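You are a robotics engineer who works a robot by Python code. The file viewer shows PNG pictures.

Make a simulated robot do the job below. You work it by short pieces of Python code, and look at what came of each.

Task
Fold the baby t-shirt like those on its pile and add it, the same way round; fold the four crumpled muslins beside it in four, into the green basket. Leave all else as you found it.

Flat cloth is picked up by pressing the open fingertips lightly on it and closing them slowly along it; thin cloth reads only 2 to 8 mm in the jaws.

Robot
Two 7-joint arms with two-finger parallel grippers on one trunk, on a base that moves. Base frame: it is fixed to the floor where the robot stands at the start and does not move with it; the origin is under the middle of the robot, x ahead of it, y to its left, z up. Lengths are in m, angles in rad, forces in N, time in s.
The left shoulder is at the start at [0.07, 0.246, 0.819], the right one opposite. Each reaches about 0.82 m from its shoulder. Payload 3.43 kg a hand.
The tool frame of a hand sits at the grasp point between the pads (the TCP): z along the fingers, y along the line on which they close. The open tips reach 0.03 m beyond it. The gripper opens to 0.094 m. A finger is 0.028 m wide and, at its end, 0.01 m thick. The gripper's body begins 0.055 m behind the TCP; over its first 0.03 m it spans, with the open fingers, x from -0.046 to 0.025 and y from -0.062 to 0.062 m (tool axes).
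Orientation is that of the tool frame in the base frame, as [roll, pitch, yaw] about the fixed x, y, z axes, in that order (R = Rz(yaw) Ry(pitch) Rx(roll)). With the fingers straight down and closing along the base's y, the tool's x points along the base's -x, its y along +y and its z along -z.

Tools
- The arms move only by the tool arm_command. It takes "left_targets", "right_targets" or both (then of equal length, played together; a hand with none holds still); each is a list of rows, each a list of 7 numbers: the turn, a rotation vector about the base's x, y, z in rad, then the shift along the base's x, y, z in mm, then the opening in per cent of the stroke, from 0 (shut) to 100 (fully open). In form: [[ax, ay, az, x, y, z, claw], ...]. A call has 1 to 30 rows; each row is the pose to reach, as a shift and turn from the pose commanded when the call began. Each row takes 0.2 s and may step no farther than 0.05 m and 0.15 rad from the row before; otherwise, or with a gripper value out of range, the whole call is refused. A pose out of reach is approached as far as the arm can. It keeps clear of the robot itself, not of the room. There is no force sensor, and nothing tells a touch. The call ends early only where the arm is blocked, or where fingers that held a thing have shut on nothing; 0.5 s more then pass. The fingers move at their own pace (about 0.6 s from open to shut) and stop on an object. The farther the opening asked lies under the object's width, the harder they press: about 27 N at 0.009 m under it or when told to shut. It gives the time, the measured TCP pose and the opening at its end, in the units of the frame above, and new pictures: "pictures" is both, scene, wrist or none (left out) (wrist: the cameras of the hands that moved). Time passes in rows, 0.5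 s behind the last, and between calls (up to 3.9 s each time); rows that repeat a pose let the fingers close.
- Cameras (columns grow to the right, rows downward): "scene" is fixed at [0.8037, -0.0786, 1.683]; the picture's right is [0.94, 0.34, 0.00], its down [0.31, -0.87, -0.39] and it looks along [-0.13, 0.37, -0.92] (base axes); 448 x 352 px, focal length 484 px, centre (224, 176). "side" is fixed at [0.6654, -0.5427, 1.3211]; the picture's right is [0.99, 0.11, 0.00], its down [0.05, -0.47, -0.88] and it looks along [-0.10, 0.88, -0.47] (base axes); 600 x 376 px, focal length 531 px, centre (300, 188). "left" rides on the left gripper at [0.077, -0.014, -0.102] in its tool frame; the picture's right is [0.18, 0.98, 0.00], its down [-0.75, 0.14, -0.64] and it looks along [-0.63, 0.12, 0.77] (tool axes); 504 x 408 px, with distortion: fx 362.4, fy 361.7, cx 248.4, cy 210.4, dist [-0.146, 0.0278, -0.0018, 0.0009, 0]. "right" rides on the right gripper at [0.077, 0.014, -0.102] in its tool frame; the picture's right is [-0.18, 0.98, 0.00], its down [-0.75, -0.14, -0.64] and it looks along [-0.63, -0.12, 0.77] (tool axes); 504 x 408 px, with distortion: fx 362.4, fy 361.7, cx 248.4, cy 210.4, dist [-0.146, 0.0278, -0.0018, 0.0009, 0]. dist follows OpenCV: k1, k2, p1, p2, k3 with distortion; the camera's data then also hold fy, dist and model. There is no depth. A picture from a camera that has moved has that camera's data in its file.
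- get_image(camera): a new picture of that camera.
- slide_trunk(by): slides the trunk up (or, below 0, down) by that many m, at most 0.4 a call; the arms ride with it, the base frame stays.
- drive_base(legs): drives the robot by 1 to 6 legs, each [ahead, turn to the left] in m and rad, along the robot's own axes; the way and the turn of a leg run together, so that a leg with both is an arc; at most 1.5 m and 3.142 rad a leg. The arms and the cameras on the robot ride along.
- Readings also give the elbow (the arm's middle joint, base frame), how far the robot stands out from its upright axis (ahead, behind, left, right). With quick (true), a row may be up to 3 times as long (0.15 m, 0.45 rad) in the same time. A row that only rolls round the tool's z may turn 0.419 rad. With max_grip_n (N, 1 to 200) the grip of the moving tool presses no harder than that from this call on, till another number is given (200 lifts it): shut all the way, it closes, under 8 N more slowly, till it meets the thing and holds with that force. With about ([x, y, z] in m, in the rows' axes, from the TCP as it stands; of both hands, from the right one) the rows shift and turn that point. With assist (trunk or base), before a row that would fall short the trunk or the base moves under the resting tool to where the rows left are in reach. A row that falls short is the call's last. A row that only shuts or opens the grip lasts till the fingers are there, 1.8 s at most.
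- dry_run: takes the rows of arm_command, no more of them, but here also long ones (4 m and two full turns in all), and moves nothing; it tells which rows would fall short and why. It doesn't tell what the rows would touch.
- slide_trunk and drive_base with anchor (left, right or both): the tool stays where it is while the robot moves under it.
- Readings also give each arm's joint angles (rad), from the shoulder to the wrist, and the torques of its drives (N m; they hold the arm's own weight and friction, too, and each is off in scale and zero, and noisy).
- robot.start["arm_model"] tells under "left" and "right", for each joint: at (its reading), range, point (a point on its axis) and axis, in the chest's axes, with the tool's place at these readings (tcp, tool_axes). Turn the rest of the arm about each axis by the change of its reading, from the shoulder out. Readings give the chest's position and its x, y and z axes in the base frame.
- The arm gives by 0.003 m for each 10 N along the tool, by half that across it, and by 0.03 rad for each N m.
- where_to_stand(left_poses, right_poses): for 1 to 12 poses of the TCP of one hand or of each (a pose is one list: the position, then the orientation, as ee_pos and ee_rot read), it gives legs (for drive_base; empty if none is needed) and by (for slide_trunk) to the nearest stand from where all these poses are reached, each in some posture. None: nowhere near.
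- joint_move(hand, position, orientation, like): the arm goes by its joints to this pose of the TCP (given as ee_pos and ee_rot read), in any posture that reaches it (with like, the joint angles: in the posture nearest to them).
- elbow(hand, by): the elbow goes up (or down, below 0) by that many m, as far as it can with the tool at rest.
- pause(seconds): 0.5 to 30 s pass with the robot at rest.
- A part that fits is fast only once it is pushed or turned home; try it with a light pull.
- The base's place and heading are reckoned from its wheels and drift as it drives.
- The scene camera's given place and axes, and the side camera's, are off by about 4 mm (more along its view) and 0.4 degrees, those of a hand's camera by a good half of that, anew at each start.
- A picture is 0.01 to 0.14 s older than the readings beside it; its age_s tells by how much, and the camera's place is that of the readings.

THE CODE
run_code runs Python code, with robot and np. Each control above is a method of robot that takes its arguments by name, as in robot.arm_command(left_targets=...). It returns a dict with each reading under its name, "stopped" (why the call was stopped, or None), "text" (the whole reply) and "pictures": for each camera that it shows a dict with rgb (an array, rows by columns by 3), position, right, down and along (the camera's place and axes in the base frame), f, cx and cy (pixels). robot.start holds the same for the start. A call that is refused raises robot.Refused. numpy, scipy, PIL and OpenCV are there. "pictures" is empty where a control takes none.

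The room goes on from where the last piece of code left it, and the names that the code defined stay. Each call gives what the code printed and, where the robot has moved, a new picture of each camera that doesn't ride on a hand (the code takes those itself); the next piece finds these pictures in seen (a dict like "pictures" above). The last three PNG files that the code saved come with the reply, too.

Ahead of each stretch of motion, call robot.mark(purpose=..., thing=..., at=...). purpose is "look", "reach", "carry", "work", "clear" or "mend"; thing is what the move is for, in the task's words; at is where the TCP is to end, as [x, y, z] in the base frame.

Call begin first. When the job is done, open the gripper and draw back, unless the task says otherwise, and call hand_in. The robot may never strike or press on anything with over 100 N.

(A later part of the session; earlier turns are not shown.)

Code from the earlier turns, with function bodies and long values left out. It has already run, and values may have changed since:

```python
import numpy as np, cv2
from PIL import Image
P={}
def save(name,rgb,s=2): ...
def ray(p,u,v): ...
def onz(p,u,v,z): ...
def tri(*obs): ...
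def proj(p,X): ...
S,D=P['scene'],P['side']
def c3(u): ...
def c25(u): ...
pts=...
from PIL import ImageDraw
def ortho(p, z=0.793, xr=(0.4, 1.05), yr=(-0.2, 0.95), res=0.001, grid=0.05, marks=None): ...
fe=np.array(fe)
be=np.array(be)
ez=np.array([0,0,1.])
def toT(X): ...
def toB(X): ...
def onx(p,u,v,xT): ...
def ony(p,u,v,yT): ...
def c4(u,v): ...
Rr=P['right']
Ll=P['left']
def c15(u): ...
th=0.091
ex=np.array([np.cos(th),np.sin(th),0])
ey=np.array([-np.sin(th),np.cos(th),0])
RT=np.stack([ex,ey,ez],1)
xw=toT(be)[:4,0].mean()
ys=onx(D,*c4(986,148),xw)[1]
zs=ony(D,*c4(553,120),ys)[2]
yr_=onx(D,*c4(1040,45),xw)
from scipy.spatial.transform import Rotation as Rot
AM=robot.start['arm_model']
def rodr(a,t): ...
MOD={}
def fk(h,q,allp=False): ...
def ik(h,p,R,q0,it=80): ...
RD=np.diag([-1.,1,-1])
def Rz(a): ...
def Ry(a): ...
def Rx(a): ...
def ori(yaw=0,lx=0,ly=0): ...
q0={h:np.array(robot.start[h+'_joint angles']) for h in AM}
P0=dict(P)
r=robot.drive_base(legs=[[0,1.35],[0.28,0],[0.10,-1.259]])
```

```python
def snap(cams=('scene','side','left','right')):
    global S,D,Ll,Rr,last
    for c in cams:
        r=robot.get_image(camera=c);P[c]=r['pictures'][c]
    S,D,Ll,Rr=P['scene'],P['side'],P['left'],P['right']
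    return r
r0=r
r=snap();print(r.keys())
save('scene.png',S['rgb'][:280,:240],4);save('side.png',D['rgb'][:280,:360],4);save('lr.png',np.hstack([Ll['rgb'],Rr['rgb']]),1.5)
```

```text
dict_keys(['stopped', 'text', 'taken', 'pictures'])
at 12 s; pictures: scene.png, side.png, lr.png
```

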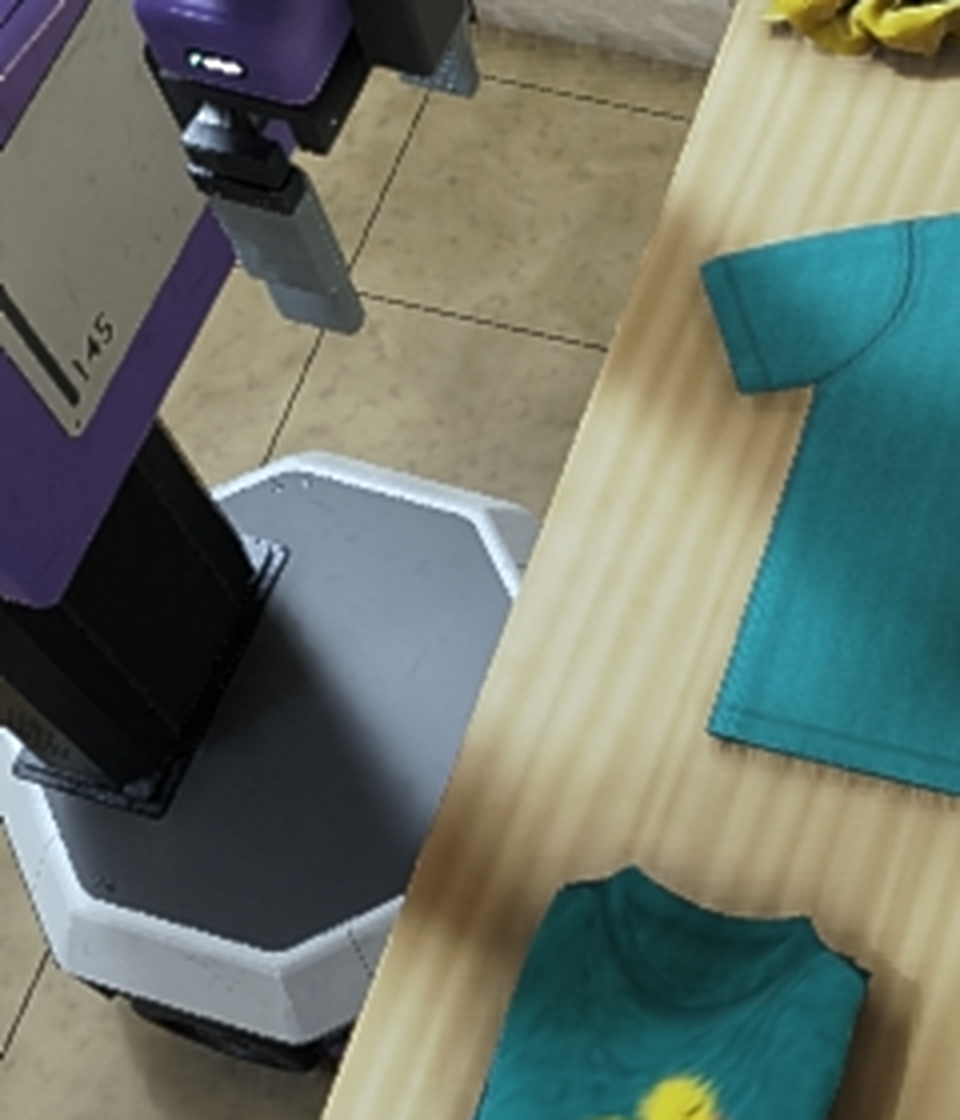

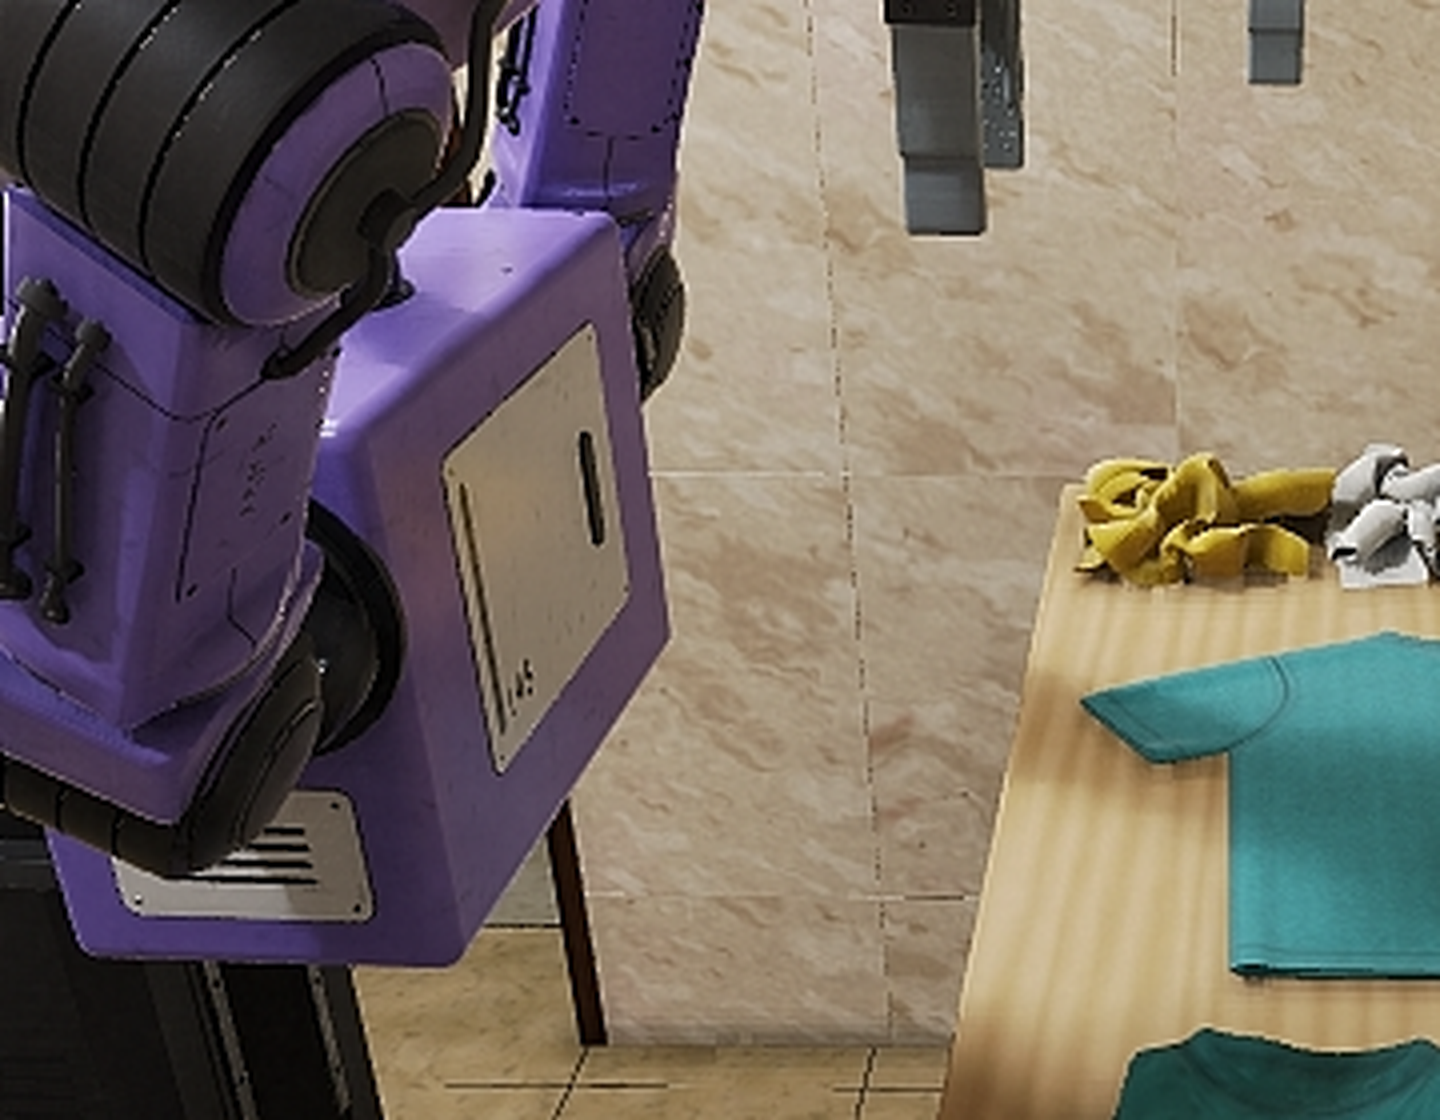

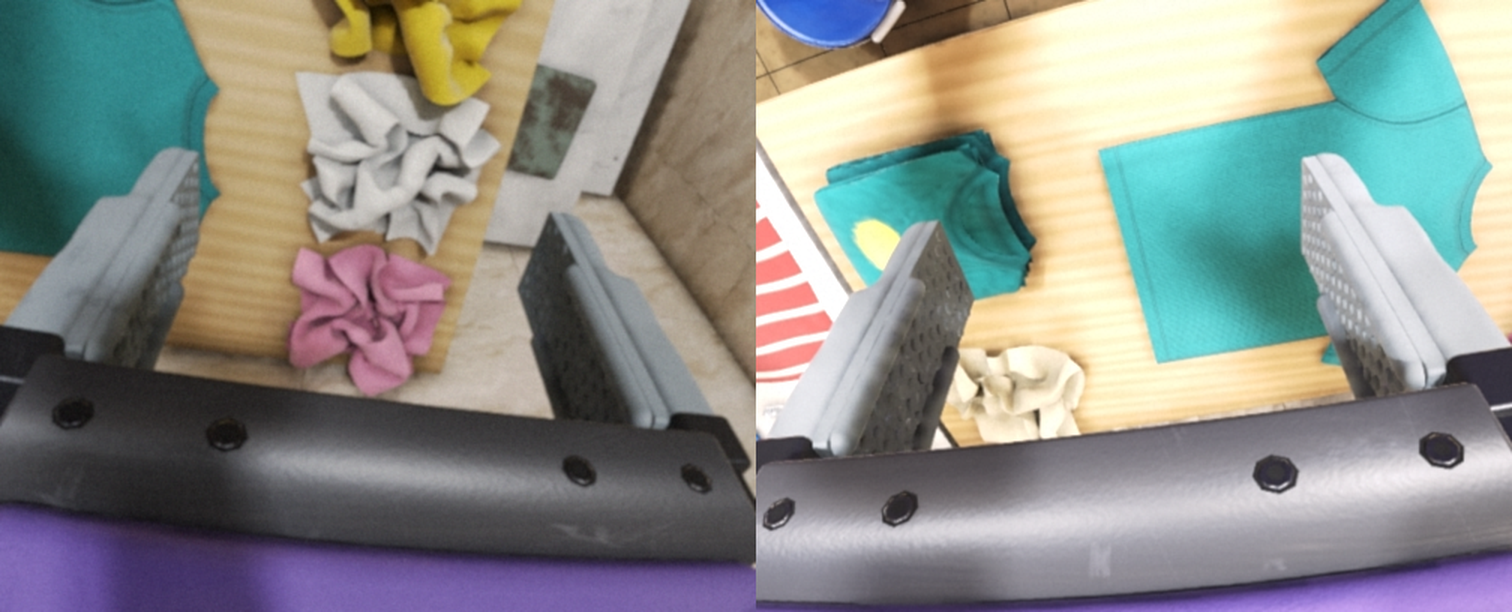

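```python
def c(u,s): return (u+.5)/s-.5
P1=dict(P)
print('plate',[toT(x).round(3) if i==0 else x for i,x in enumerate(tri((S,c(76,4),c(433,4)),(D,c(501,4),c(770,4))))])
print('chest low corner',[toT(x).round(3) if i==0 else x for i,x in enumerate(tri((S,c(50,4),c(605,4)),(D,c(458,4),c(965,4))))])
print('right tip',tri((S,c(318,4),c(327,4)),(D,c(946,4),c(235,4))))
Rm=Rot.from_euler('xyz',r0['right_ee_rot']).as_matrix();print(np.array(r0['right_ee_pos'])+Rm@np.array([0,-0.057,0.03]))
REF={k:tri((P0['scene'],c3(a[0]),c3(a[1])),(P0['side'],c25(b[0]),c25(b[1])))[0] for k,(a,b) in pts.items()}
for k,(u,v) in dict(hemL=(1099,150),hemR=(1157,361),slvL_bot=(1317,61),pitL=(1335,101),neckL=(1491,168),neckR=(1476,248)).items():
    print(k,REF[k].round(4),(onz(Rr,c15(u-756),c15(v),0.795)-REF[k]).round(4))
for k,(u,v) in dict(neckL=(218,89),neckR=(219,194)).items():
    print(k,REF[k].round(4),(onz(Ll,c15(u),c15(v),0.795)-REF[k]).round(4))
save('pile.png',Rr['rgb'][70:220,20:200],6)
save('mus.png',Ll['rgb'][0:280,170:370],5)
```

```text
plate [array([0.288, 0.218, 0.871]), [0.0012, 0.0012]]
chest low corner [array([0.281, 0.149, 0.814]), [0.0019, 0.0019]]
right tip (array([0.49043486, 0.20835181, 1.12322486]), [0.0003, 0.0003])
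[0.49691675 0.20747789 1.12539547]
hemL [0.5944 0.2276 0.796 ] [ 0.0099 -0.0046 -0.001 ]
hemR [0.8641 0.2511 0.7965] [ 0.0092 -0.0033 -0.0015]
slvL_bot [0.5376 0.4163 0.7952] [ 0.0108 -0.0021 -0.0002]
pitL [0.5734 0.4334 0.7958] [ 0.0108 -0.0014 -0.0008]
neckL [0.6504 0.59   0.7964] [ 0.0125  0.0049 -0.0014]
neckR [0.7434 0.6017 0.7947] [0.0132 0.0015 0.0003]
neckL [0.6504 0.59   0.7964] [ 0.0093 -0.006  -0.0014]
neckR [0.7434 0.6017 0.7947] [ 0.0106 -0.0099  0.0003]
at 12 s; pictures: pile.png, mus.png
```

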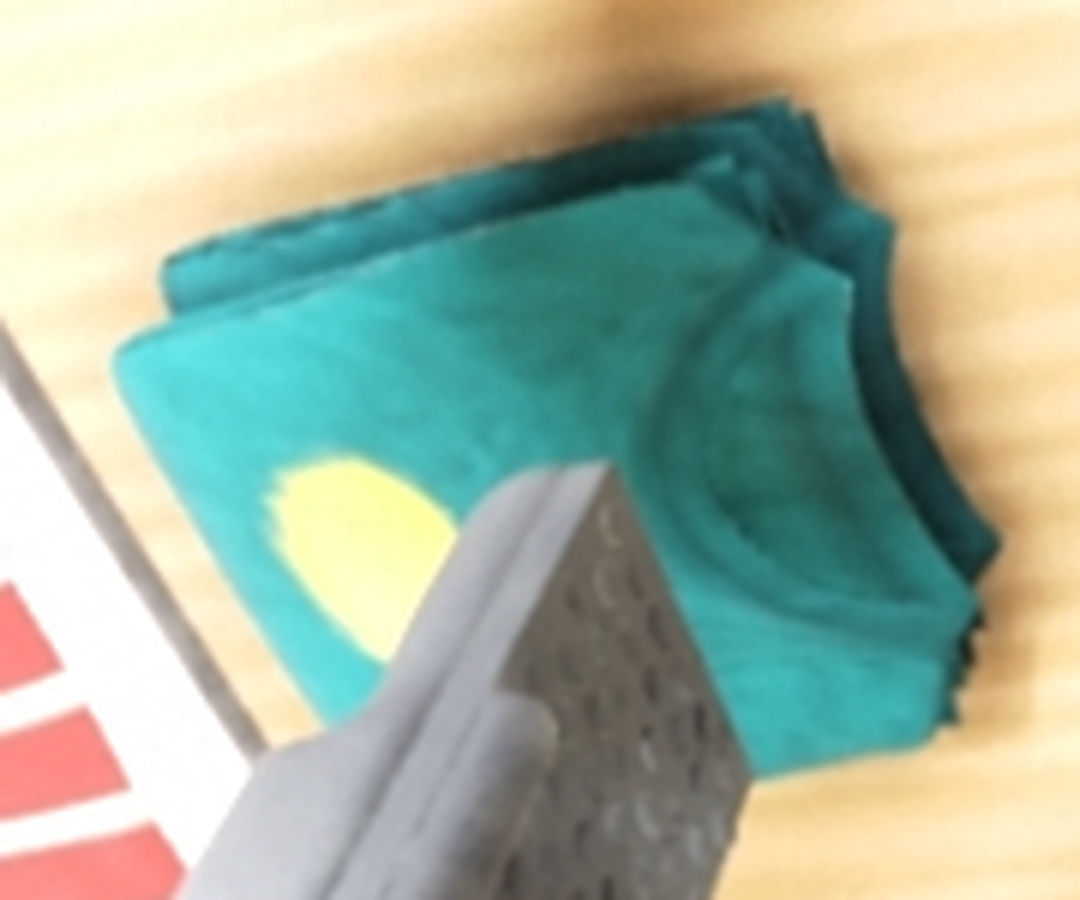

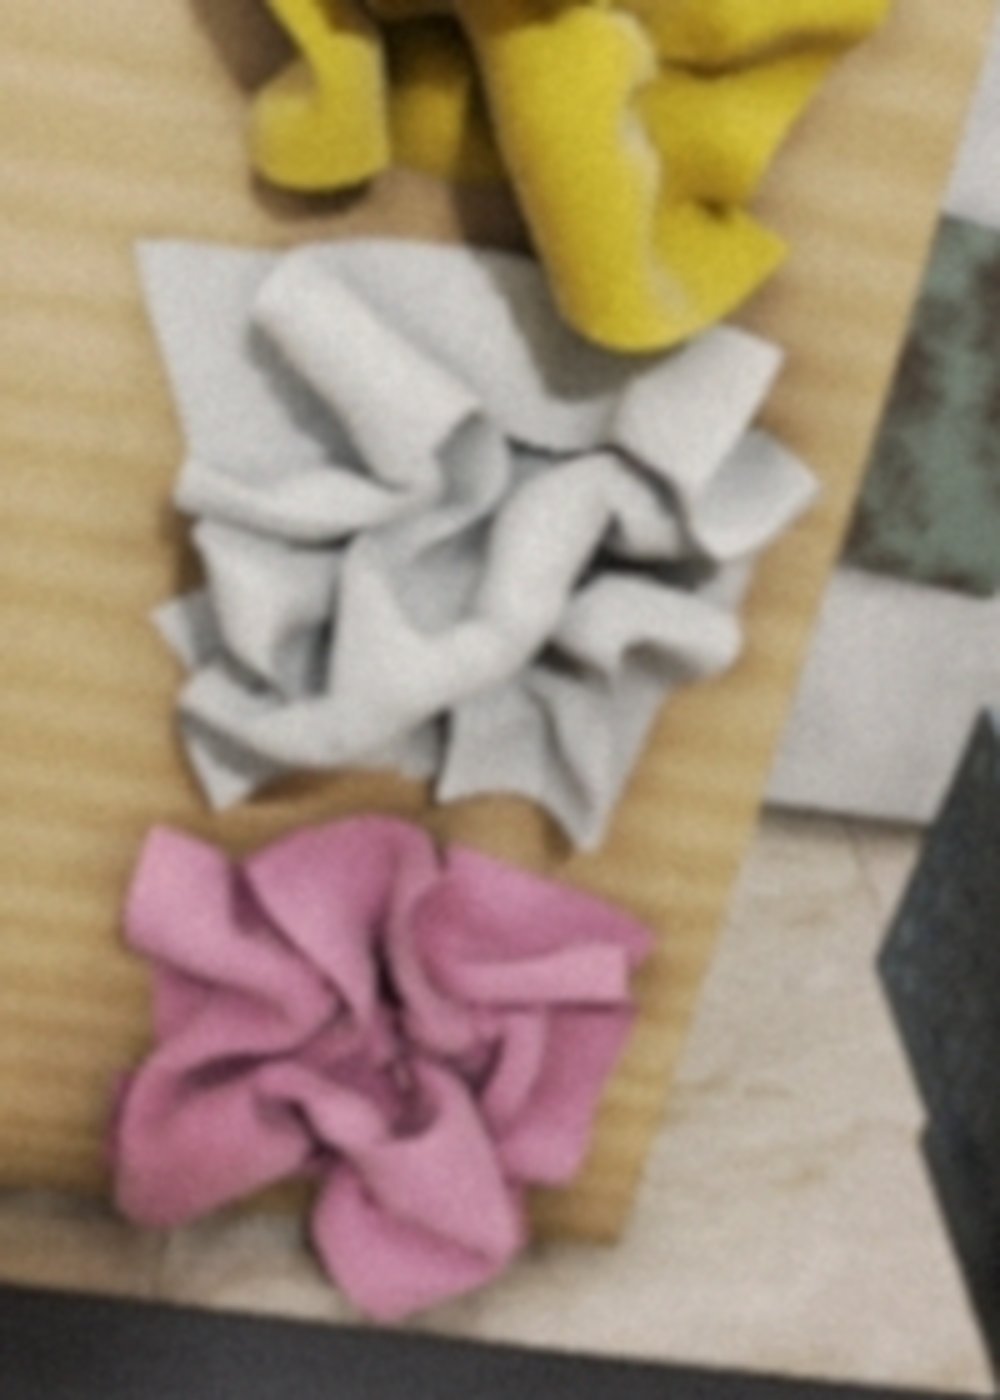

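```python
from scipy.spatial.transform import Slerp
from scipy.interpolate import CubicSpline, PchipInterpolator
HANDS=('left','right')
CMD={};last=r0
def meas(h,r=None):
    r=r or last
    return toT(r[h+'_ee_pos']),RT.T@Rot.from_euler('xyz',r[h+'_ee_rot']).as_matrix()
def sync(hs=HANDS):
    for h in hs:
        p,R=meas(h);g=CMD[h][2] if h in CMD else 100.
        CMD[h]=(p,R,g)
sync()
def pct(w): return float(np.clip(w/0.094*100,0,100))
def W(p=None,R=None,g=None): return (p,R,g)
def fill(h,wps):
    cur=CMD[h];out=[cur]
    for p,R,g in wps:
        cur=(cur[0] if p is None else np.array(p,float),cur[1] if R is None else R,cur[2] if g is None else g);out.append(cur)
    return out
def plan(left=None,right=None,v=0.04,w=0.12,gs=25,ease=True,n=None):
    """smooth path through waypoints (table frame); both hands pass waypoint i together"""
    Wp={h:fill(h,x) for h,x in (('left',left),('right',right)) if x}
    K=len(next(iter(Wp.values())))
    vs=np.broadcast_to(v,K-1)
    seg=np.zeros(K-1)+1e-3
    for h,x in Wp.items():
        assert len(x)==K
        for i in range(K-1):
            seg[i]=max(seg[i],np.linalg.norm(x[i+1][0]-x[i][0])/vs[i],Rot.from_matrix(x[i+1][1]@x[i][1].T).magnitude()/w,abs(x[i+1][2]-x[i][2])/gs)
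    t=np.r_[0,np.cumsum(seg)]
    N=n or max(1,int(np.ceil(t[-1]*(1.12 if ease else 1)-1e-6)))
    while True:
        s=np.arange(1,N+1)/N
        if ease: s=0.75*s+0.25*(3*s**2-2*s**3)
        tt=np.clip(s*t[-1],0,t[-1]);out={};ok=True
        for h,x in Wp.items():
            pp=PchipInterpolator(t,np.array([a[0] for a in x]))(tt)
            RR=Slerp(t,Rot.from_matrix([a[1] for a in x]))(tt).as_matrix()
            gg=np.interp(tt,t,[a[2] for a in x])
            out[h]=list(zip(pp,RR,gg))
            q=[x[0]]+out[h]
            for a,b in zip(q,q[1:]):
                if np.linalg.norm(a[0]-b[0])>0.049 or Rot.from_matrix(a[1]@b[1].T).magnitude()>0.146: ok=False
        if ok: return out
        N+=1
def rows(h,path,c=None):
    p0,R0,_=c or CMD[h]
    return [[*map(float,RT@Rot.from_matrix(R@R0.T).as_rotvec()),*map(float,1000*(RT@(p-p0))),float(np.clip(g,0,100))] for p,R,g in path]
def status(r=None):
    r=r or last
    for h in HANDS:
        p,R=meas(h,r)
        print(h,'T',p.round(4),'err mm',(1000*(p-CMD[h][0])).round(1),'rot err',round(Rot.from_matrix(R@CMD[h][1].T).magnitude(),3),'w',r[h+'_grip_width'],'q',np.round(r[h+'_joint angles'],2),'elb',toT(r[h+'_elbow']).round(2))
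    print('chest',toT(r['chest position']).round(3),'t',r['time_s'],'stopped',r['stopped'])
def run(pl,quiet=False,**kw):
    global last
    N=len(next(iter(pl.values())));k=int(np.ceil(N/30));b=np.linspace(0,N,k+1).round().astype(int)
    for i,j in zip(b,b[1:]):
        r=robot.arm_command(**{h+'_targets':rows(h,x[i:j]) for h,x in pl.items()},**kw);last=r
        for h,x in pl.items(): CMD[h]=x[j-1]
        if r['stopped']:
            print('STOPPED',r['text']);sync(list(pl));status();raise RuntimeError('stopped')
    if not quiet: status()
    return r
def dry(pl):
    N=len(next(iter(pl.values())));idx=np.unique(np.linspace(0,N-1,min(N,30)).round().astype(int))
    r=robot.dry_run(**{h+'_targets':rows(h,[x[i] for i in idx]) for h,x in pl.items()});print(N,'rows:',r['text']);return r
def cat(*pls):
    return {h:sum([p[h] for p in pls],[]) for h in pls[0]}
H=np.pi/2
pl=plan(left=[W((0.475,0.43,0.91),ori(-H),42)],right=[W((0.545,0.19,0.91),ori(H),34)],v=0.045,w=0.13)
dry(pl);status()
```

```text
14 rows: left hand would fall short: row 2, 3, 4, 5, 6, 7, 8, 9, 10, 11, 12, 13, 14 (row 2: the arm would meet the robot's body; short by 0.007 m and 0.035 rad; another posture of the arm reaches the last pose; with assist the robot looks for a place from which the rows are in reach)
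left T [0.6426 0.6353 1.1291] err mm [0. 0. 0.] rot err 0.0 w 0.0941 q [ 2.89 -0.26 -0.6   1.36  1.07 -2.1   0.21] elb [0.34 0.5  1.25]
right T [0.5161 0.2183 1.1556] err mm [0. 0. 0.] rot err 0.0 w 0.0941 q [ 2.65  0.49  1.38  1.56  0.33 -2.44  2.08] elb [ 0.36 -0.05  1.21]
chest [0.172 0.317 0.98 ] t 11.8 stopped None
at 12 s; pictures: scene, side
```

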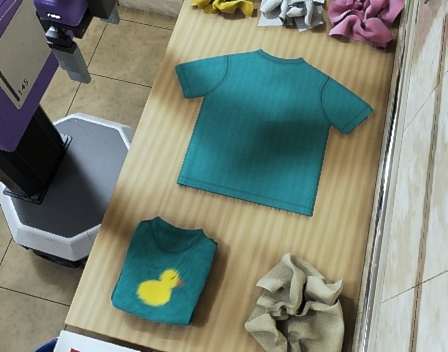

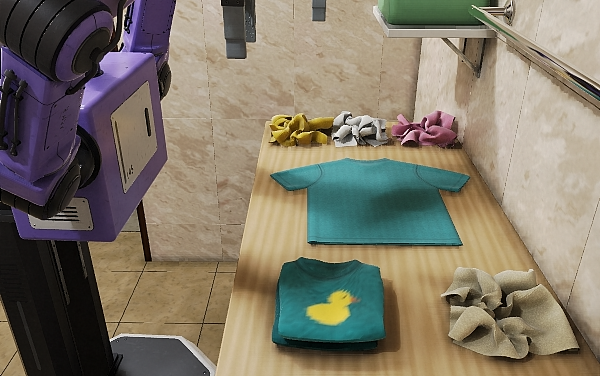

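```python
def chest(r=None):
    r=r or last
    return toT(r['chest position']),RT.T@np.array(r['chest axes']).T
def ikT(h,p,R,q0,ch=None):
    c,Rc=ch or chest()
    return ik(h,Rc.T@(np.array(p)-c),Rc.T@R,q0)
def ptsT(h,q,ch=None):
    c,Rc=ch or chest()
    return fk(h,q,True)[2]@Rc.T+c
def sols(h,p,R,ch=None,n=150,seed=0):
    rg=np.random.default_rng(seed);m=MOD[h];out=[]
    for i in range(n):
        q,e=ikT(h,p,R,rg.uniform(m['rng'][:,0],m['rng'][:,1]),ch)
        if e<1e-3: out.append((q,ptsT(h,q,ch)[3]))
    return out
so=sols('left',(0.475,0.43,0.91),ori(-H))
for q,e in sorted(so,key=lambda a:a[0][1]):
    if e[1]>0.55 and e[2]>0.95 and q[0]>0: print(q.round(2),e.round(2))
print(ikT('right',(0.545,0.19,0.91),ori(H),last['right_joint angles']))
```

```text
[ 2.94  0.63  0.77  2.4  -0.27 -1.35 -0.04] [0.33 0.71 1.22]
[2.94 0.63 0.77 2.4  2.11 1.35 2.34] [0.33 0.71 1.22]
[2.94 0.63 0.77 2.4  2.11 1.35 2.34] [0.33 0.71 1.22]
[2.94 0.63 0.77 2.4  2.11 1.35 2.34] [0.33 0.71 1.22]
[2.94 0.63 0.77 2.4  2.11 1.35 2.34] [0.33 0.71 1.22]
[2.94 0.63 0.77 2.4  2.11 1.35 2.34] [0.33 0.71 1.22]
[2.93 0.63 0.77 2.4  2.1  1.35 2.34] [0.33 0.71 1.22]
[ 2.93  0.63  0.78  2.4  -0.27 -1.35 -0.04] [0.33 0.71 1.22]
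[2.93 0.63 0.78 2.4  2.1  1.35 2.34] [0.33 0.71 1.22]
[2.93 0.63 0.78 2.4  2.1  1.35 2.34] [0.33 0.71 1.22]
[2.93 0.63 0.78 2.4  2.1  1.36 2.34] [0.33 0.71 1.22]
[ 2.93  0.64  0.78  2.4  -0.28 -1.36 -0.03] [0.33 0.71 1.22]
[ 2.9   0.66  0.81  2.4  -0.3  -1.38  0.  ] [0.34 0.72 1.21]
[ 2.85  0.69  0.85  2.4  -0.32 -1.42  0.05] [0.35 0.72 1.2 ]
[ 2.83  0.7   0.86  2.4  -0.33 -1.43  0.07] [0.35 0.73 1.2 ]
[ 2.83  0.7   0.86  2.4  -0.33 -1.43  0.07] [0.35 0.73 1.2 ]
[ 2.77  0.74  0.92  2.4  -0.36 -1.48  0.13] [0.36 0.73 1.19]
[ 2.76  0.75  0.92  2.4  -0.36 -1.48  0.14] [0.36 0.73 1.19]
[ 1.38  0.76  2.19  2.4  -0.18 -2.66  1.24] [0.49 0.73 0.95]
[1.38 0.76 2.19 2.4  0.74 2.65 2.16] [0.49 0.73 0.95]
[ 1.41  0.78  2.16  2.4  -0.21 -2.6   1.19] [0.48 0.74 0.96]
[1.41 0.78 2.16 2.4  0.8  2.6  2.2 ] [0.48 0.74 0.96]
[1.42 0.78 2.16 2.4  0.81 2.59 2.21] [0.48 0.74 0.96]
[ 1.43  0.78  2.15  2.4  -0.23 -2.58  1.16] [0.48 0.74 0.96]
[ 2.67  0.79  1.    2.4  -0.39 -1.55  0.21] [0.37 0.74 1.17]
[ 1.45  0.8   2.12  2.4  -0.26 -2.53  1.12] [0.48 0.74 0.97]
[1.46 0.8  2.12 2.4  0.87 2.53 2.25] [0.48 0.74 0.97]
[2.65 0.8  1.03 2.4  1.82 1.57 2.45] [0.38 0.74 1.17]
[ 1.49  0.81  2.09  2.4  -0.29 -2.48  1.07] [0.48 0.74 0.98]
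[ 1.54  0.83  2.05  2.4  -0.32 -2.42  1.02] [0.48 0.75 0.99]
[ 1.55  0.83  2.04  2.4  -0.32 -2.41  1.01] [0.48 0.75 0.99]
[2.56 0.84 1.11 2.4  1.75 1.63 2.47] [0.39 0.75 1.15]
[ 2.53  0.84  1.13  2.4  -0.42 -1.65  0.32] [0.39 0.75 1.15]
[2.4  0.88 1.25 2.4  1.64 1.73 2.48] [0.41 0.76 1.13]
[1.73 0.88 1.87 2.4  1.17 2.22 2.4 ] [0.46 0.76 1.02]
[2.33 0.89 1.31 2.4  1.59 1.78 2.48] [0.41 0.76 1.12]
[1.88 0.9  1.74 2.4  1.29 2.1  2.44] [0.45 0.76 1.05]
[1.92 0.91 1.7  2.4  1.32 2.06 2.45] [0.45 0.76 1.05]
[ 1.92  0.91  1.7   2.4  -0.43 -2.06  0.7 ] [0.45 0.76 1.05]
[2.13 0.91 1.5  2.4  1.46 1.91 2.48] [0.43 0.76 1.09]
[ 1.98  0.91  1.65  2.4  -0.44 -2.02  0.66] [0.45 0.76 1.06]
[ 2.04  0.91  1.59  2.4  -0.44 -1.98  0.63] [0.44 0.76 1.07]
[ 2.04  0.91  1.59  2.4  -0.44 -1.98  0.63] [0.44 0.76 1.07]
(array([ 1.59383142,  0.73852063,  1.92117502,  2.12693726, -0.45761657,
       -2.38452473,  0.70945231]), np.float64(1.984116249362337e-06))
at 12 s; pictures: none, as the robot has not moved
```

```python
pL=(0.48,0.43,0.93)
qg,e=ikT('left',pL,ori(-H),[2.4,0.88,1.25,2.4,-0.43,-1.73,0.42]);print(qg.round(2),e)
qa=np.array(last['left_joint angles']);c0,Rc=chest()
for s in np.linspace(0,1,9):
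    q=qa+s*(qg-qa);p,R,ps,_=fk('left',q,True)
    print(round(s,2),(Rc@p+c0).round(3),(Rc@R[:,2]).round(2),'wrist',(Rc@ps[5]+c0).round(2),'elb',(Rc@ps[3]+c0).round(2))
```

```text
[ 2.43  0.87  1.27  2.36 -0.37 -1.79  0.4 ] 2.3674122486751703e-06
0.0 [0.643 0.635 1.129] [-0.  0. -1.] wrist [0.64 0.63 1.32] elb [0.34 0.5  1.25]
0.12 [0.637 0.616 1.037] [-0.26 -0.06 -0.96] wrist [0.69 0.63 1.22] elb [0.37 0.53 1.25]
0.25 [0.614 0.584 0.966] [-0.46 -0.06 -0.89] wrist [0.7  0.6  1.13] elb [0.38 0.57 1.24]
0.38 [0.582 0.548 0.92 ] [-0.58  0.01 -0.81] wrist [0.69 0.55 1.07] elb [0.4  0.6  1.23]
0.5 [0.548 0.514 0.895] [-0.61  0.09 -0.78] wrist [0.67 0.5  1.04] elb [0.41 0.63 1.21]
0.62 [0.52  0.484 0.887] [-0.56  0.16 -0.81] wrist [0.63 0.45 1.04] elb [0.42 0.66 1.2 ]
0.75 [0.498 0.46  0.892] [-0.43  0.18 -0.89] wrist [0.58 0.43 1.06] elb [0.42 0.7  1.18]
0.88 [0.485 0.442 0.907] [-0.24  0.12 -0.96] wrist [0.53 0.42 1.09] elb [0.41 0.73 1.16]
1.0 [0.48 0.43 0.93] [ 0.  0. -1.] wrist [0.48 0.43 1.12] elb [0.4  0.76 1.13]
at 12 s; pictures: none, as the robot has not moved
```

```python
for pl_ in [(0.56,0.64,1.08),(0.57,0.62,1.08),(0.56,0.66,1.10)]:
    pl=plan(left=[W(pl_,ori(-0.6),42)],right=[W((0.545,0.19,0.92),ori(H),34)],v=0.045,w=0.13)
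    dry(pl)
```

```text
14 rows: left hand would fall short: row 6, 7, 8, 9, 10, 11, 12, 13, 14 (row 6: the arm would meet the robot's body; short by 0.006 m and 0.035 rad; another posture of the arm reaches the last pose; with assist the robot looks for a place from which the rows are in reach)
14 rows: left hand would fall short: row 6, 7, 8, 9, 10, 11, 12, 13, 14 (row 6: the arm would meet the robot's body; short by 0.005 m and 0.035 rad; another posture of the arm reaches the last pose; with assist the robot looks for a place from which the rows are in reach)
14 rows: left hand would fall short: row 7, 8, 9, 10, 11, 12, 13, 14 (row 7: the arm would meet the robot's body; short by 0.005 m and 0.035 rad; another posture of the arm reaches the last pose; with assist the robot looks for a place from which the rows are in reach)
at 12 s; pictures: scene, side
```

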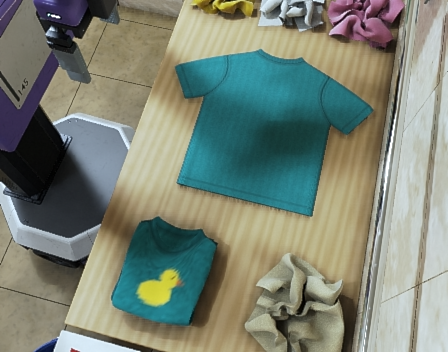

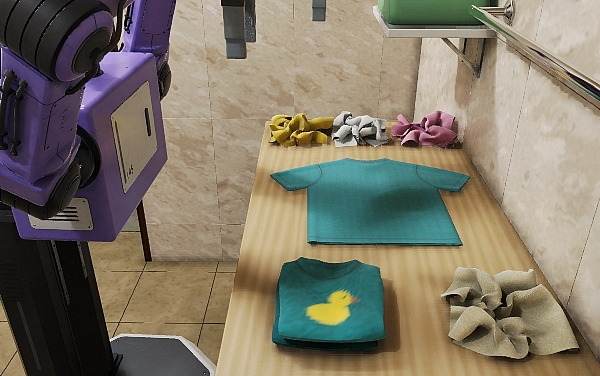

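```python
for pL,like in [((0.48,0.43,0.93),[2.85,0.69,0.85,2.4,-0.32,-1.42,0.05]),((0.47,0.43,0.95),[2.85,0.69,0.85,2.4,-0.32,-1.42,0.05]),((0.47,0.43,0.93),[2.1,0.91,1.5,2.4,-0.44,-1.9,0.6])]:
    qg,e=ikT('left',pL,ori(-H),like)
    ws=np.array([Rc@fk('left',qa+s*(qg-qa),True)[2][5]+c0 for s in np.linspace(0,1,17)])
    ts=np.array([Rc@fk('left',qa+s*(qg-qa),True)[0]+c0 for s in np.linspace(0,1,17)])
    print(qg.round(2),ws[ws[:,0].argmax()].round(3),ts[:,2].min().round(3))
for pl_ in [(0.60,0.66,1.10),(0.60,0.68,1.05),(0.61,0.64,1.08)]:
    dry(plan(left=[W(pl_,ori(-0.6,0.1),42)],right=[W((0.545,0.19,0.92),ori(H),34)],v=0.045,w=0.13))
```

```text
[ 2.88  0.69  0.86  2.36 -0.26 -1.48  0.05] [0.677 0.619 1.188] 0.916
[ 2.93  0.71  0.88  2.35 -0.17 -1.55  0.06] [0.674 0.618 1.194] 0.935
[ 2.17  0.91  1.54  2.38 -0.36 -1.96  0.59] [0.711 0.573 1.102] 0.873
14 rows: left hand would fall short: row 9, 10, 11, 12, 13, 14 (row 9: the arm would meet the robot's body; short by 0.003 m and 0.035 rad; another posture of the arm reaches the last pose; with assist the robot looks for a place from which the rows are in reach)
14 rows: left hand would fall short: row 11, 12, 13, 14 (row 11: the arm would meet the robot's body; short by 0.01 m and 0.052 rad; another posture of the arm reaches the last pose; with assist the robot looks for a place from which the rows are in reach)
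14 rows: left hand would fall short: row 9, 10, 11, 12, 13, 14 (row 9: the arm would meet the robot's body; short by 0.007 m and 0.07 rad; another posture of the arm reaches the last pose; with assist the robot looks for a place from which the rows are in reach)
at 12 s; pictures: scene, side
```

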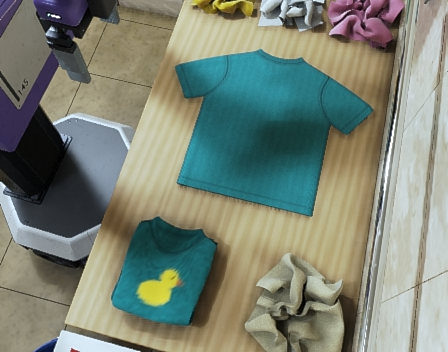

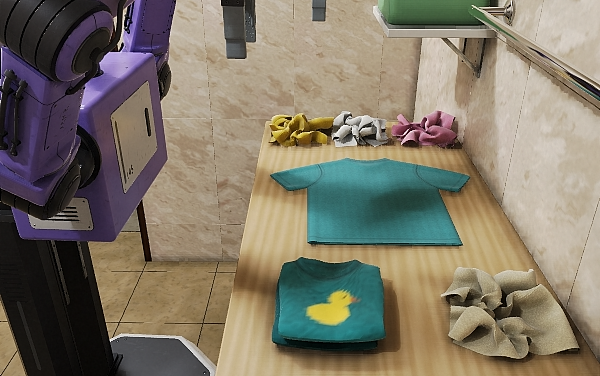

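```python
def eul(R): return [float(a) for a in Rot.from_matrix(RT@R).as_euler('xyz')]
def mark(purpose,thing,p): robot.mark(purpose=purpose,thing=thing,at=[round(float(a),3) for a in toB(p)])
pL=np.array((0.48,0.43,0.92))
qg,e=ikT('left',pL,ori(-H),[2.8,0.72,0.9,2.4,-0.32,-1.45,0.1])
mark('reach','baby t-shirt',(0.57,0.43,0.92))
last=robot.joint_move(hand='left',position=[float(a) for a in toB(pL)],orientation=eul(ori(-H)),like=[float(a) for a in qg])
CMD['left']=(pL,ori(-H),100.);status()
mark('reach','baby t-shirt',(0.635,0.19,0.92))
run(plan(left=[W(pL,ori(-H),42)],right=[W((0.54,0.175,0.92),ori(H),34)],v=0.045,w=0.13))
last=robot.drive_base(legs=[[0.092,0.046]]);sync();status();print(last['robot x, y, heading'],last['stands out'])
snap();save('lr.png',np.hstack([Ll['rgb'],Rr['rgb']]),1.5)
```

```text
left T [0.48   0.4301 0.9201] err mm [-0.   0.1  0.1] rot err 0.004 w 0.0941 q [ 2.76  0.75  0.94  2.37 -0.34 -1.52  0.14] elb [0.36 0.74 1.18]
right T [0.5157 0.2182 1.1557] err mm [-0.4 -0.1  0.1] rot err 0.0 w 0.0941 q [ 2.65  0.49  1.38  1.56  0.33 -2.44  2.08] elb [ 0.36 -0.05  1.21]
chest [0.172 0.317 0.98 ] t 14.7 stopped None
left T [0.48   0.43   0.9203] err mm [-0.  -0.   0.3] rot err 0.003 w 0.039 q [ 2.76  0.75  0.94  2.37 -0.34 -1.52  0.14] elb [0.36 0.74 1.18]
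right T [0.5395 0.1744 0.9202] err mm [-0.5 -0.6  0.2] rot err 0.004 w 0.032 q [ 1.6   0.79  1.96  2.15 -0.39 -2.42  0.72] elb [ 0.45 -0.13  1.  ]
chest [0.172 0.317 0.98 ] t 18.0 stopped None
left T [0.5658 0.4417 0.9199] err mm [0. 0. 0.] rot err 0.0 w 0.039 q [ 2.76  0.75  0.94  2.37 -0.34 -1.52  0.14] elb [0.43 0.74 1.18]
right T [0.6371 0.1896 0.9199] err mm [0. 0. 0.] rot err 0.0 w 0.032 q [ 1.6   0.79  1.96  2.15 -0.4  -2.42  0.72] elb [ 0.56 -0.12  1.  ]
chest [0.263 0.314 0.98 ] t 19.5 stopped None
[0.2333, 0.3337, 0.097] [0.44, 0.27, 0.5, 0.5]
at 19 s; pictures: scene, side, lr.png
```

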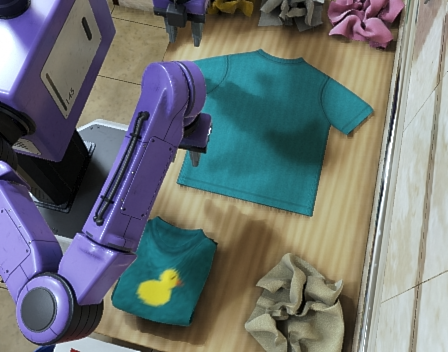

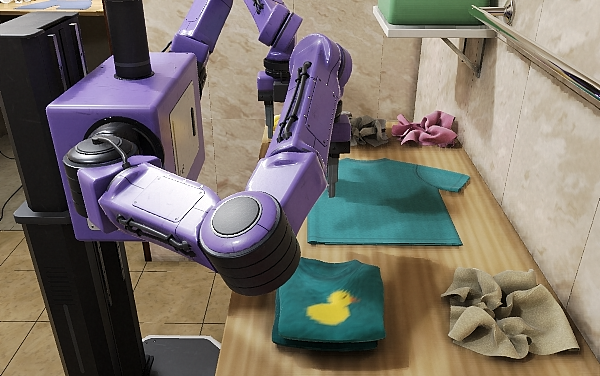

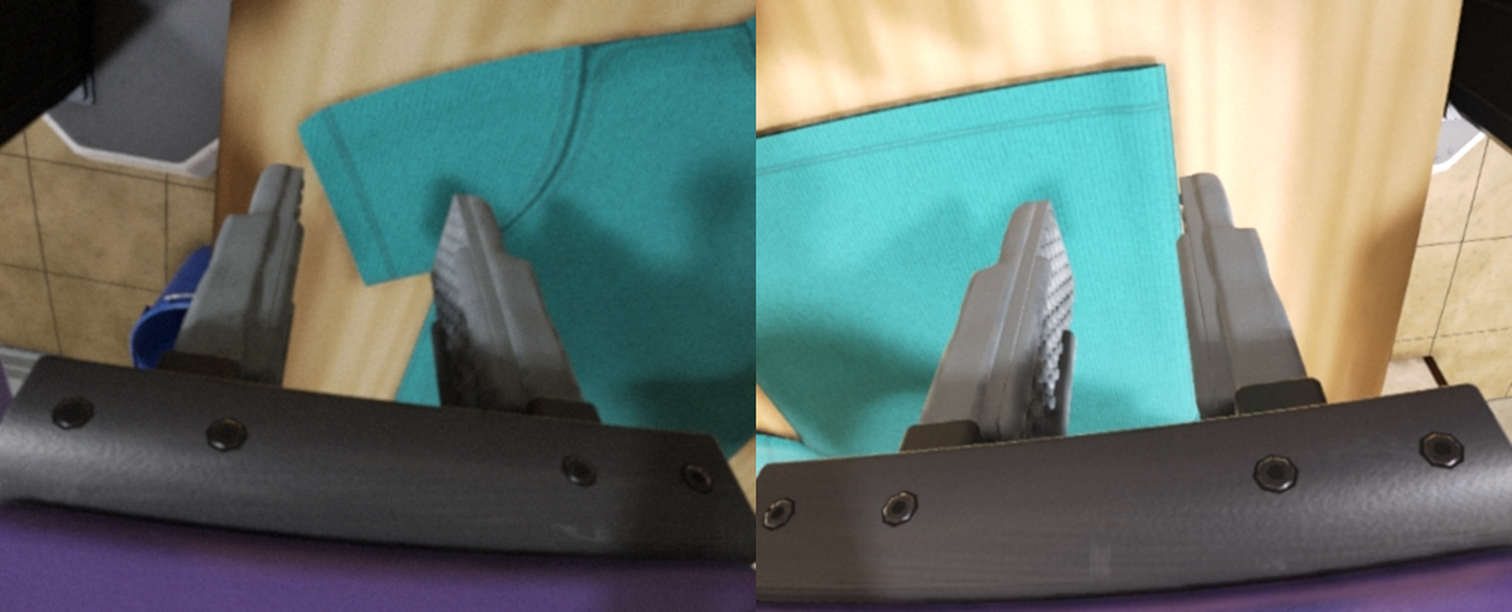

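```python
P2=dict(P)
def projT(p,X): return np.array(proj(p,toB(np.array(X,float)))).T
def onzT(p,u,v,z): return toT(onz(p,u,v,z))
def zoom(p,box,s,marks=(),grid=10):
    x0,y0,x1,y1=box
    I=Image.fromarray(np.asarray(p['rgb'])[y0:y1,x0:x1].astype(np.uint8)).resize((int((x1-x0)*s),int((y1-y0)*s)),Image.BICUBIC);d=ImageDraw.Draw(I,'RGBA')
    if grid:
        for u in range(-(-x0//grid)*grid,x1,grid):
            cc=(u-x0+.5)*s;d.line([(cc,0),(cc,6)],fill=(255,0,0,255));d.text((cc+1,6),str(u),fill=(255,0,0,255))
        for v in range(-(-y0//grid)*grid,y1,grid):
            cc=(v-y0+.5)*s;d.line([(0,cc),(6,cc)],fill=(255,0,0,255));d.text((7,cc-4),str(v),fill=(255,0,0,255))
    for u,v in marks:
        a,b=(u-x0+.5)*s,(v-y0+.5)*s;d.ellipse([a-3,b-3,a+3,b+3],outline=(255,0,0,255),width=1)
    return np.array(I)
def tips(h,r=None):
    r=r or last;p,R=meas(h,r);w=r[h+'_grip_width']
    return np.array([p+R@np.array([sx*0.014,sy*w/2,0.03]) for sx in (1,-1) for sy in (1,-1)])
save('z.png',np.hstack([zoom(Ll,(160,60,360,210),4,projT(Ll,tips('left')),20),zoom(Rr,(150,30,350,180),4,projT(Rr,tips('right')),20)]),1)
save('z2.png',np.hstack([zoom(S,(150,0,250,180),5,projT(S,np.r_[tips('left'),tips('right')]),20),zoom(D,(250,60,370,240),5,projT(D,np.r_[tips('left'),tips('right')]),20)]),1)
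for z in (0.792,0.796):
    print('L slv top',onzT(Ll,c15(299),c15(127),z),'bot',onzT(Ll,c15(364),c15(286),z))
    print('R hem',onzT(Rr,c15(1165-756),c15(65),z),'edge',onzT(Rr,c15(1196-756),c15(415),z))
print({k:toT(v).round(4) for k,v in REF.items()})
```

```text
L slv top [0.53634773 0.42782789 0.792     ] bot [0.58286316 0.34997163 0.792     ]
R hem [0.61939544 0.17247251 0.792     ] edge [0.62034523 0.394285   0.792     ]
L slv top [0.53654659 0.4294042  0.796     ] bot [0.58225305 0.35290196 0.796     ]
R hem [0.6195129  0.17139699 0.796     ] edge [0.62044616 0.38935019 0.796     ]
{'hemL': array([0.6126, 0.1727, 0.796 ]), 'hemR': array([0.8833, 0.1715, 0.7965]), 'slvL_top': array([0.5298, 0.4378, 0.7955]), 'slvL_bot': array([0.5732, 0.3657, 0.7952]), 'pitL': array([0.6104, 0.3795, 0.7958]), 'slvR_top': array([0.9642, 0.4353, 0.7985]), 'slvR_bot': array([0.9217, 0.3629, 0.7981]), 'pitR': array([0.8847, 0.3759, 0.7974]), 'neckL': array([0.7013, 0.5284, 0.7964]), 'neckR': array([0.795 , 0.5316, 0.7947]), 'pile_nL': array([0.603 , 0.0885, 0.827 ]), 'pile_nR': array([0.6897, 0.0859, 0.8256]), 'beak': array([ 0.6854, -0.0203,  0.8337]), 'pile_bR': array([ 0.7151, -0.0821,  0.8216]), 'pile_bL': array([ 0.5741, -0.0793,  0.8228]), 'pileshR': array([0.7233, 0.0673, 0.8251]), 'pileshL': array([0.5753, 0.0705, 0.8275])}
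at 19 s; pictures: z.png, z2.png
```

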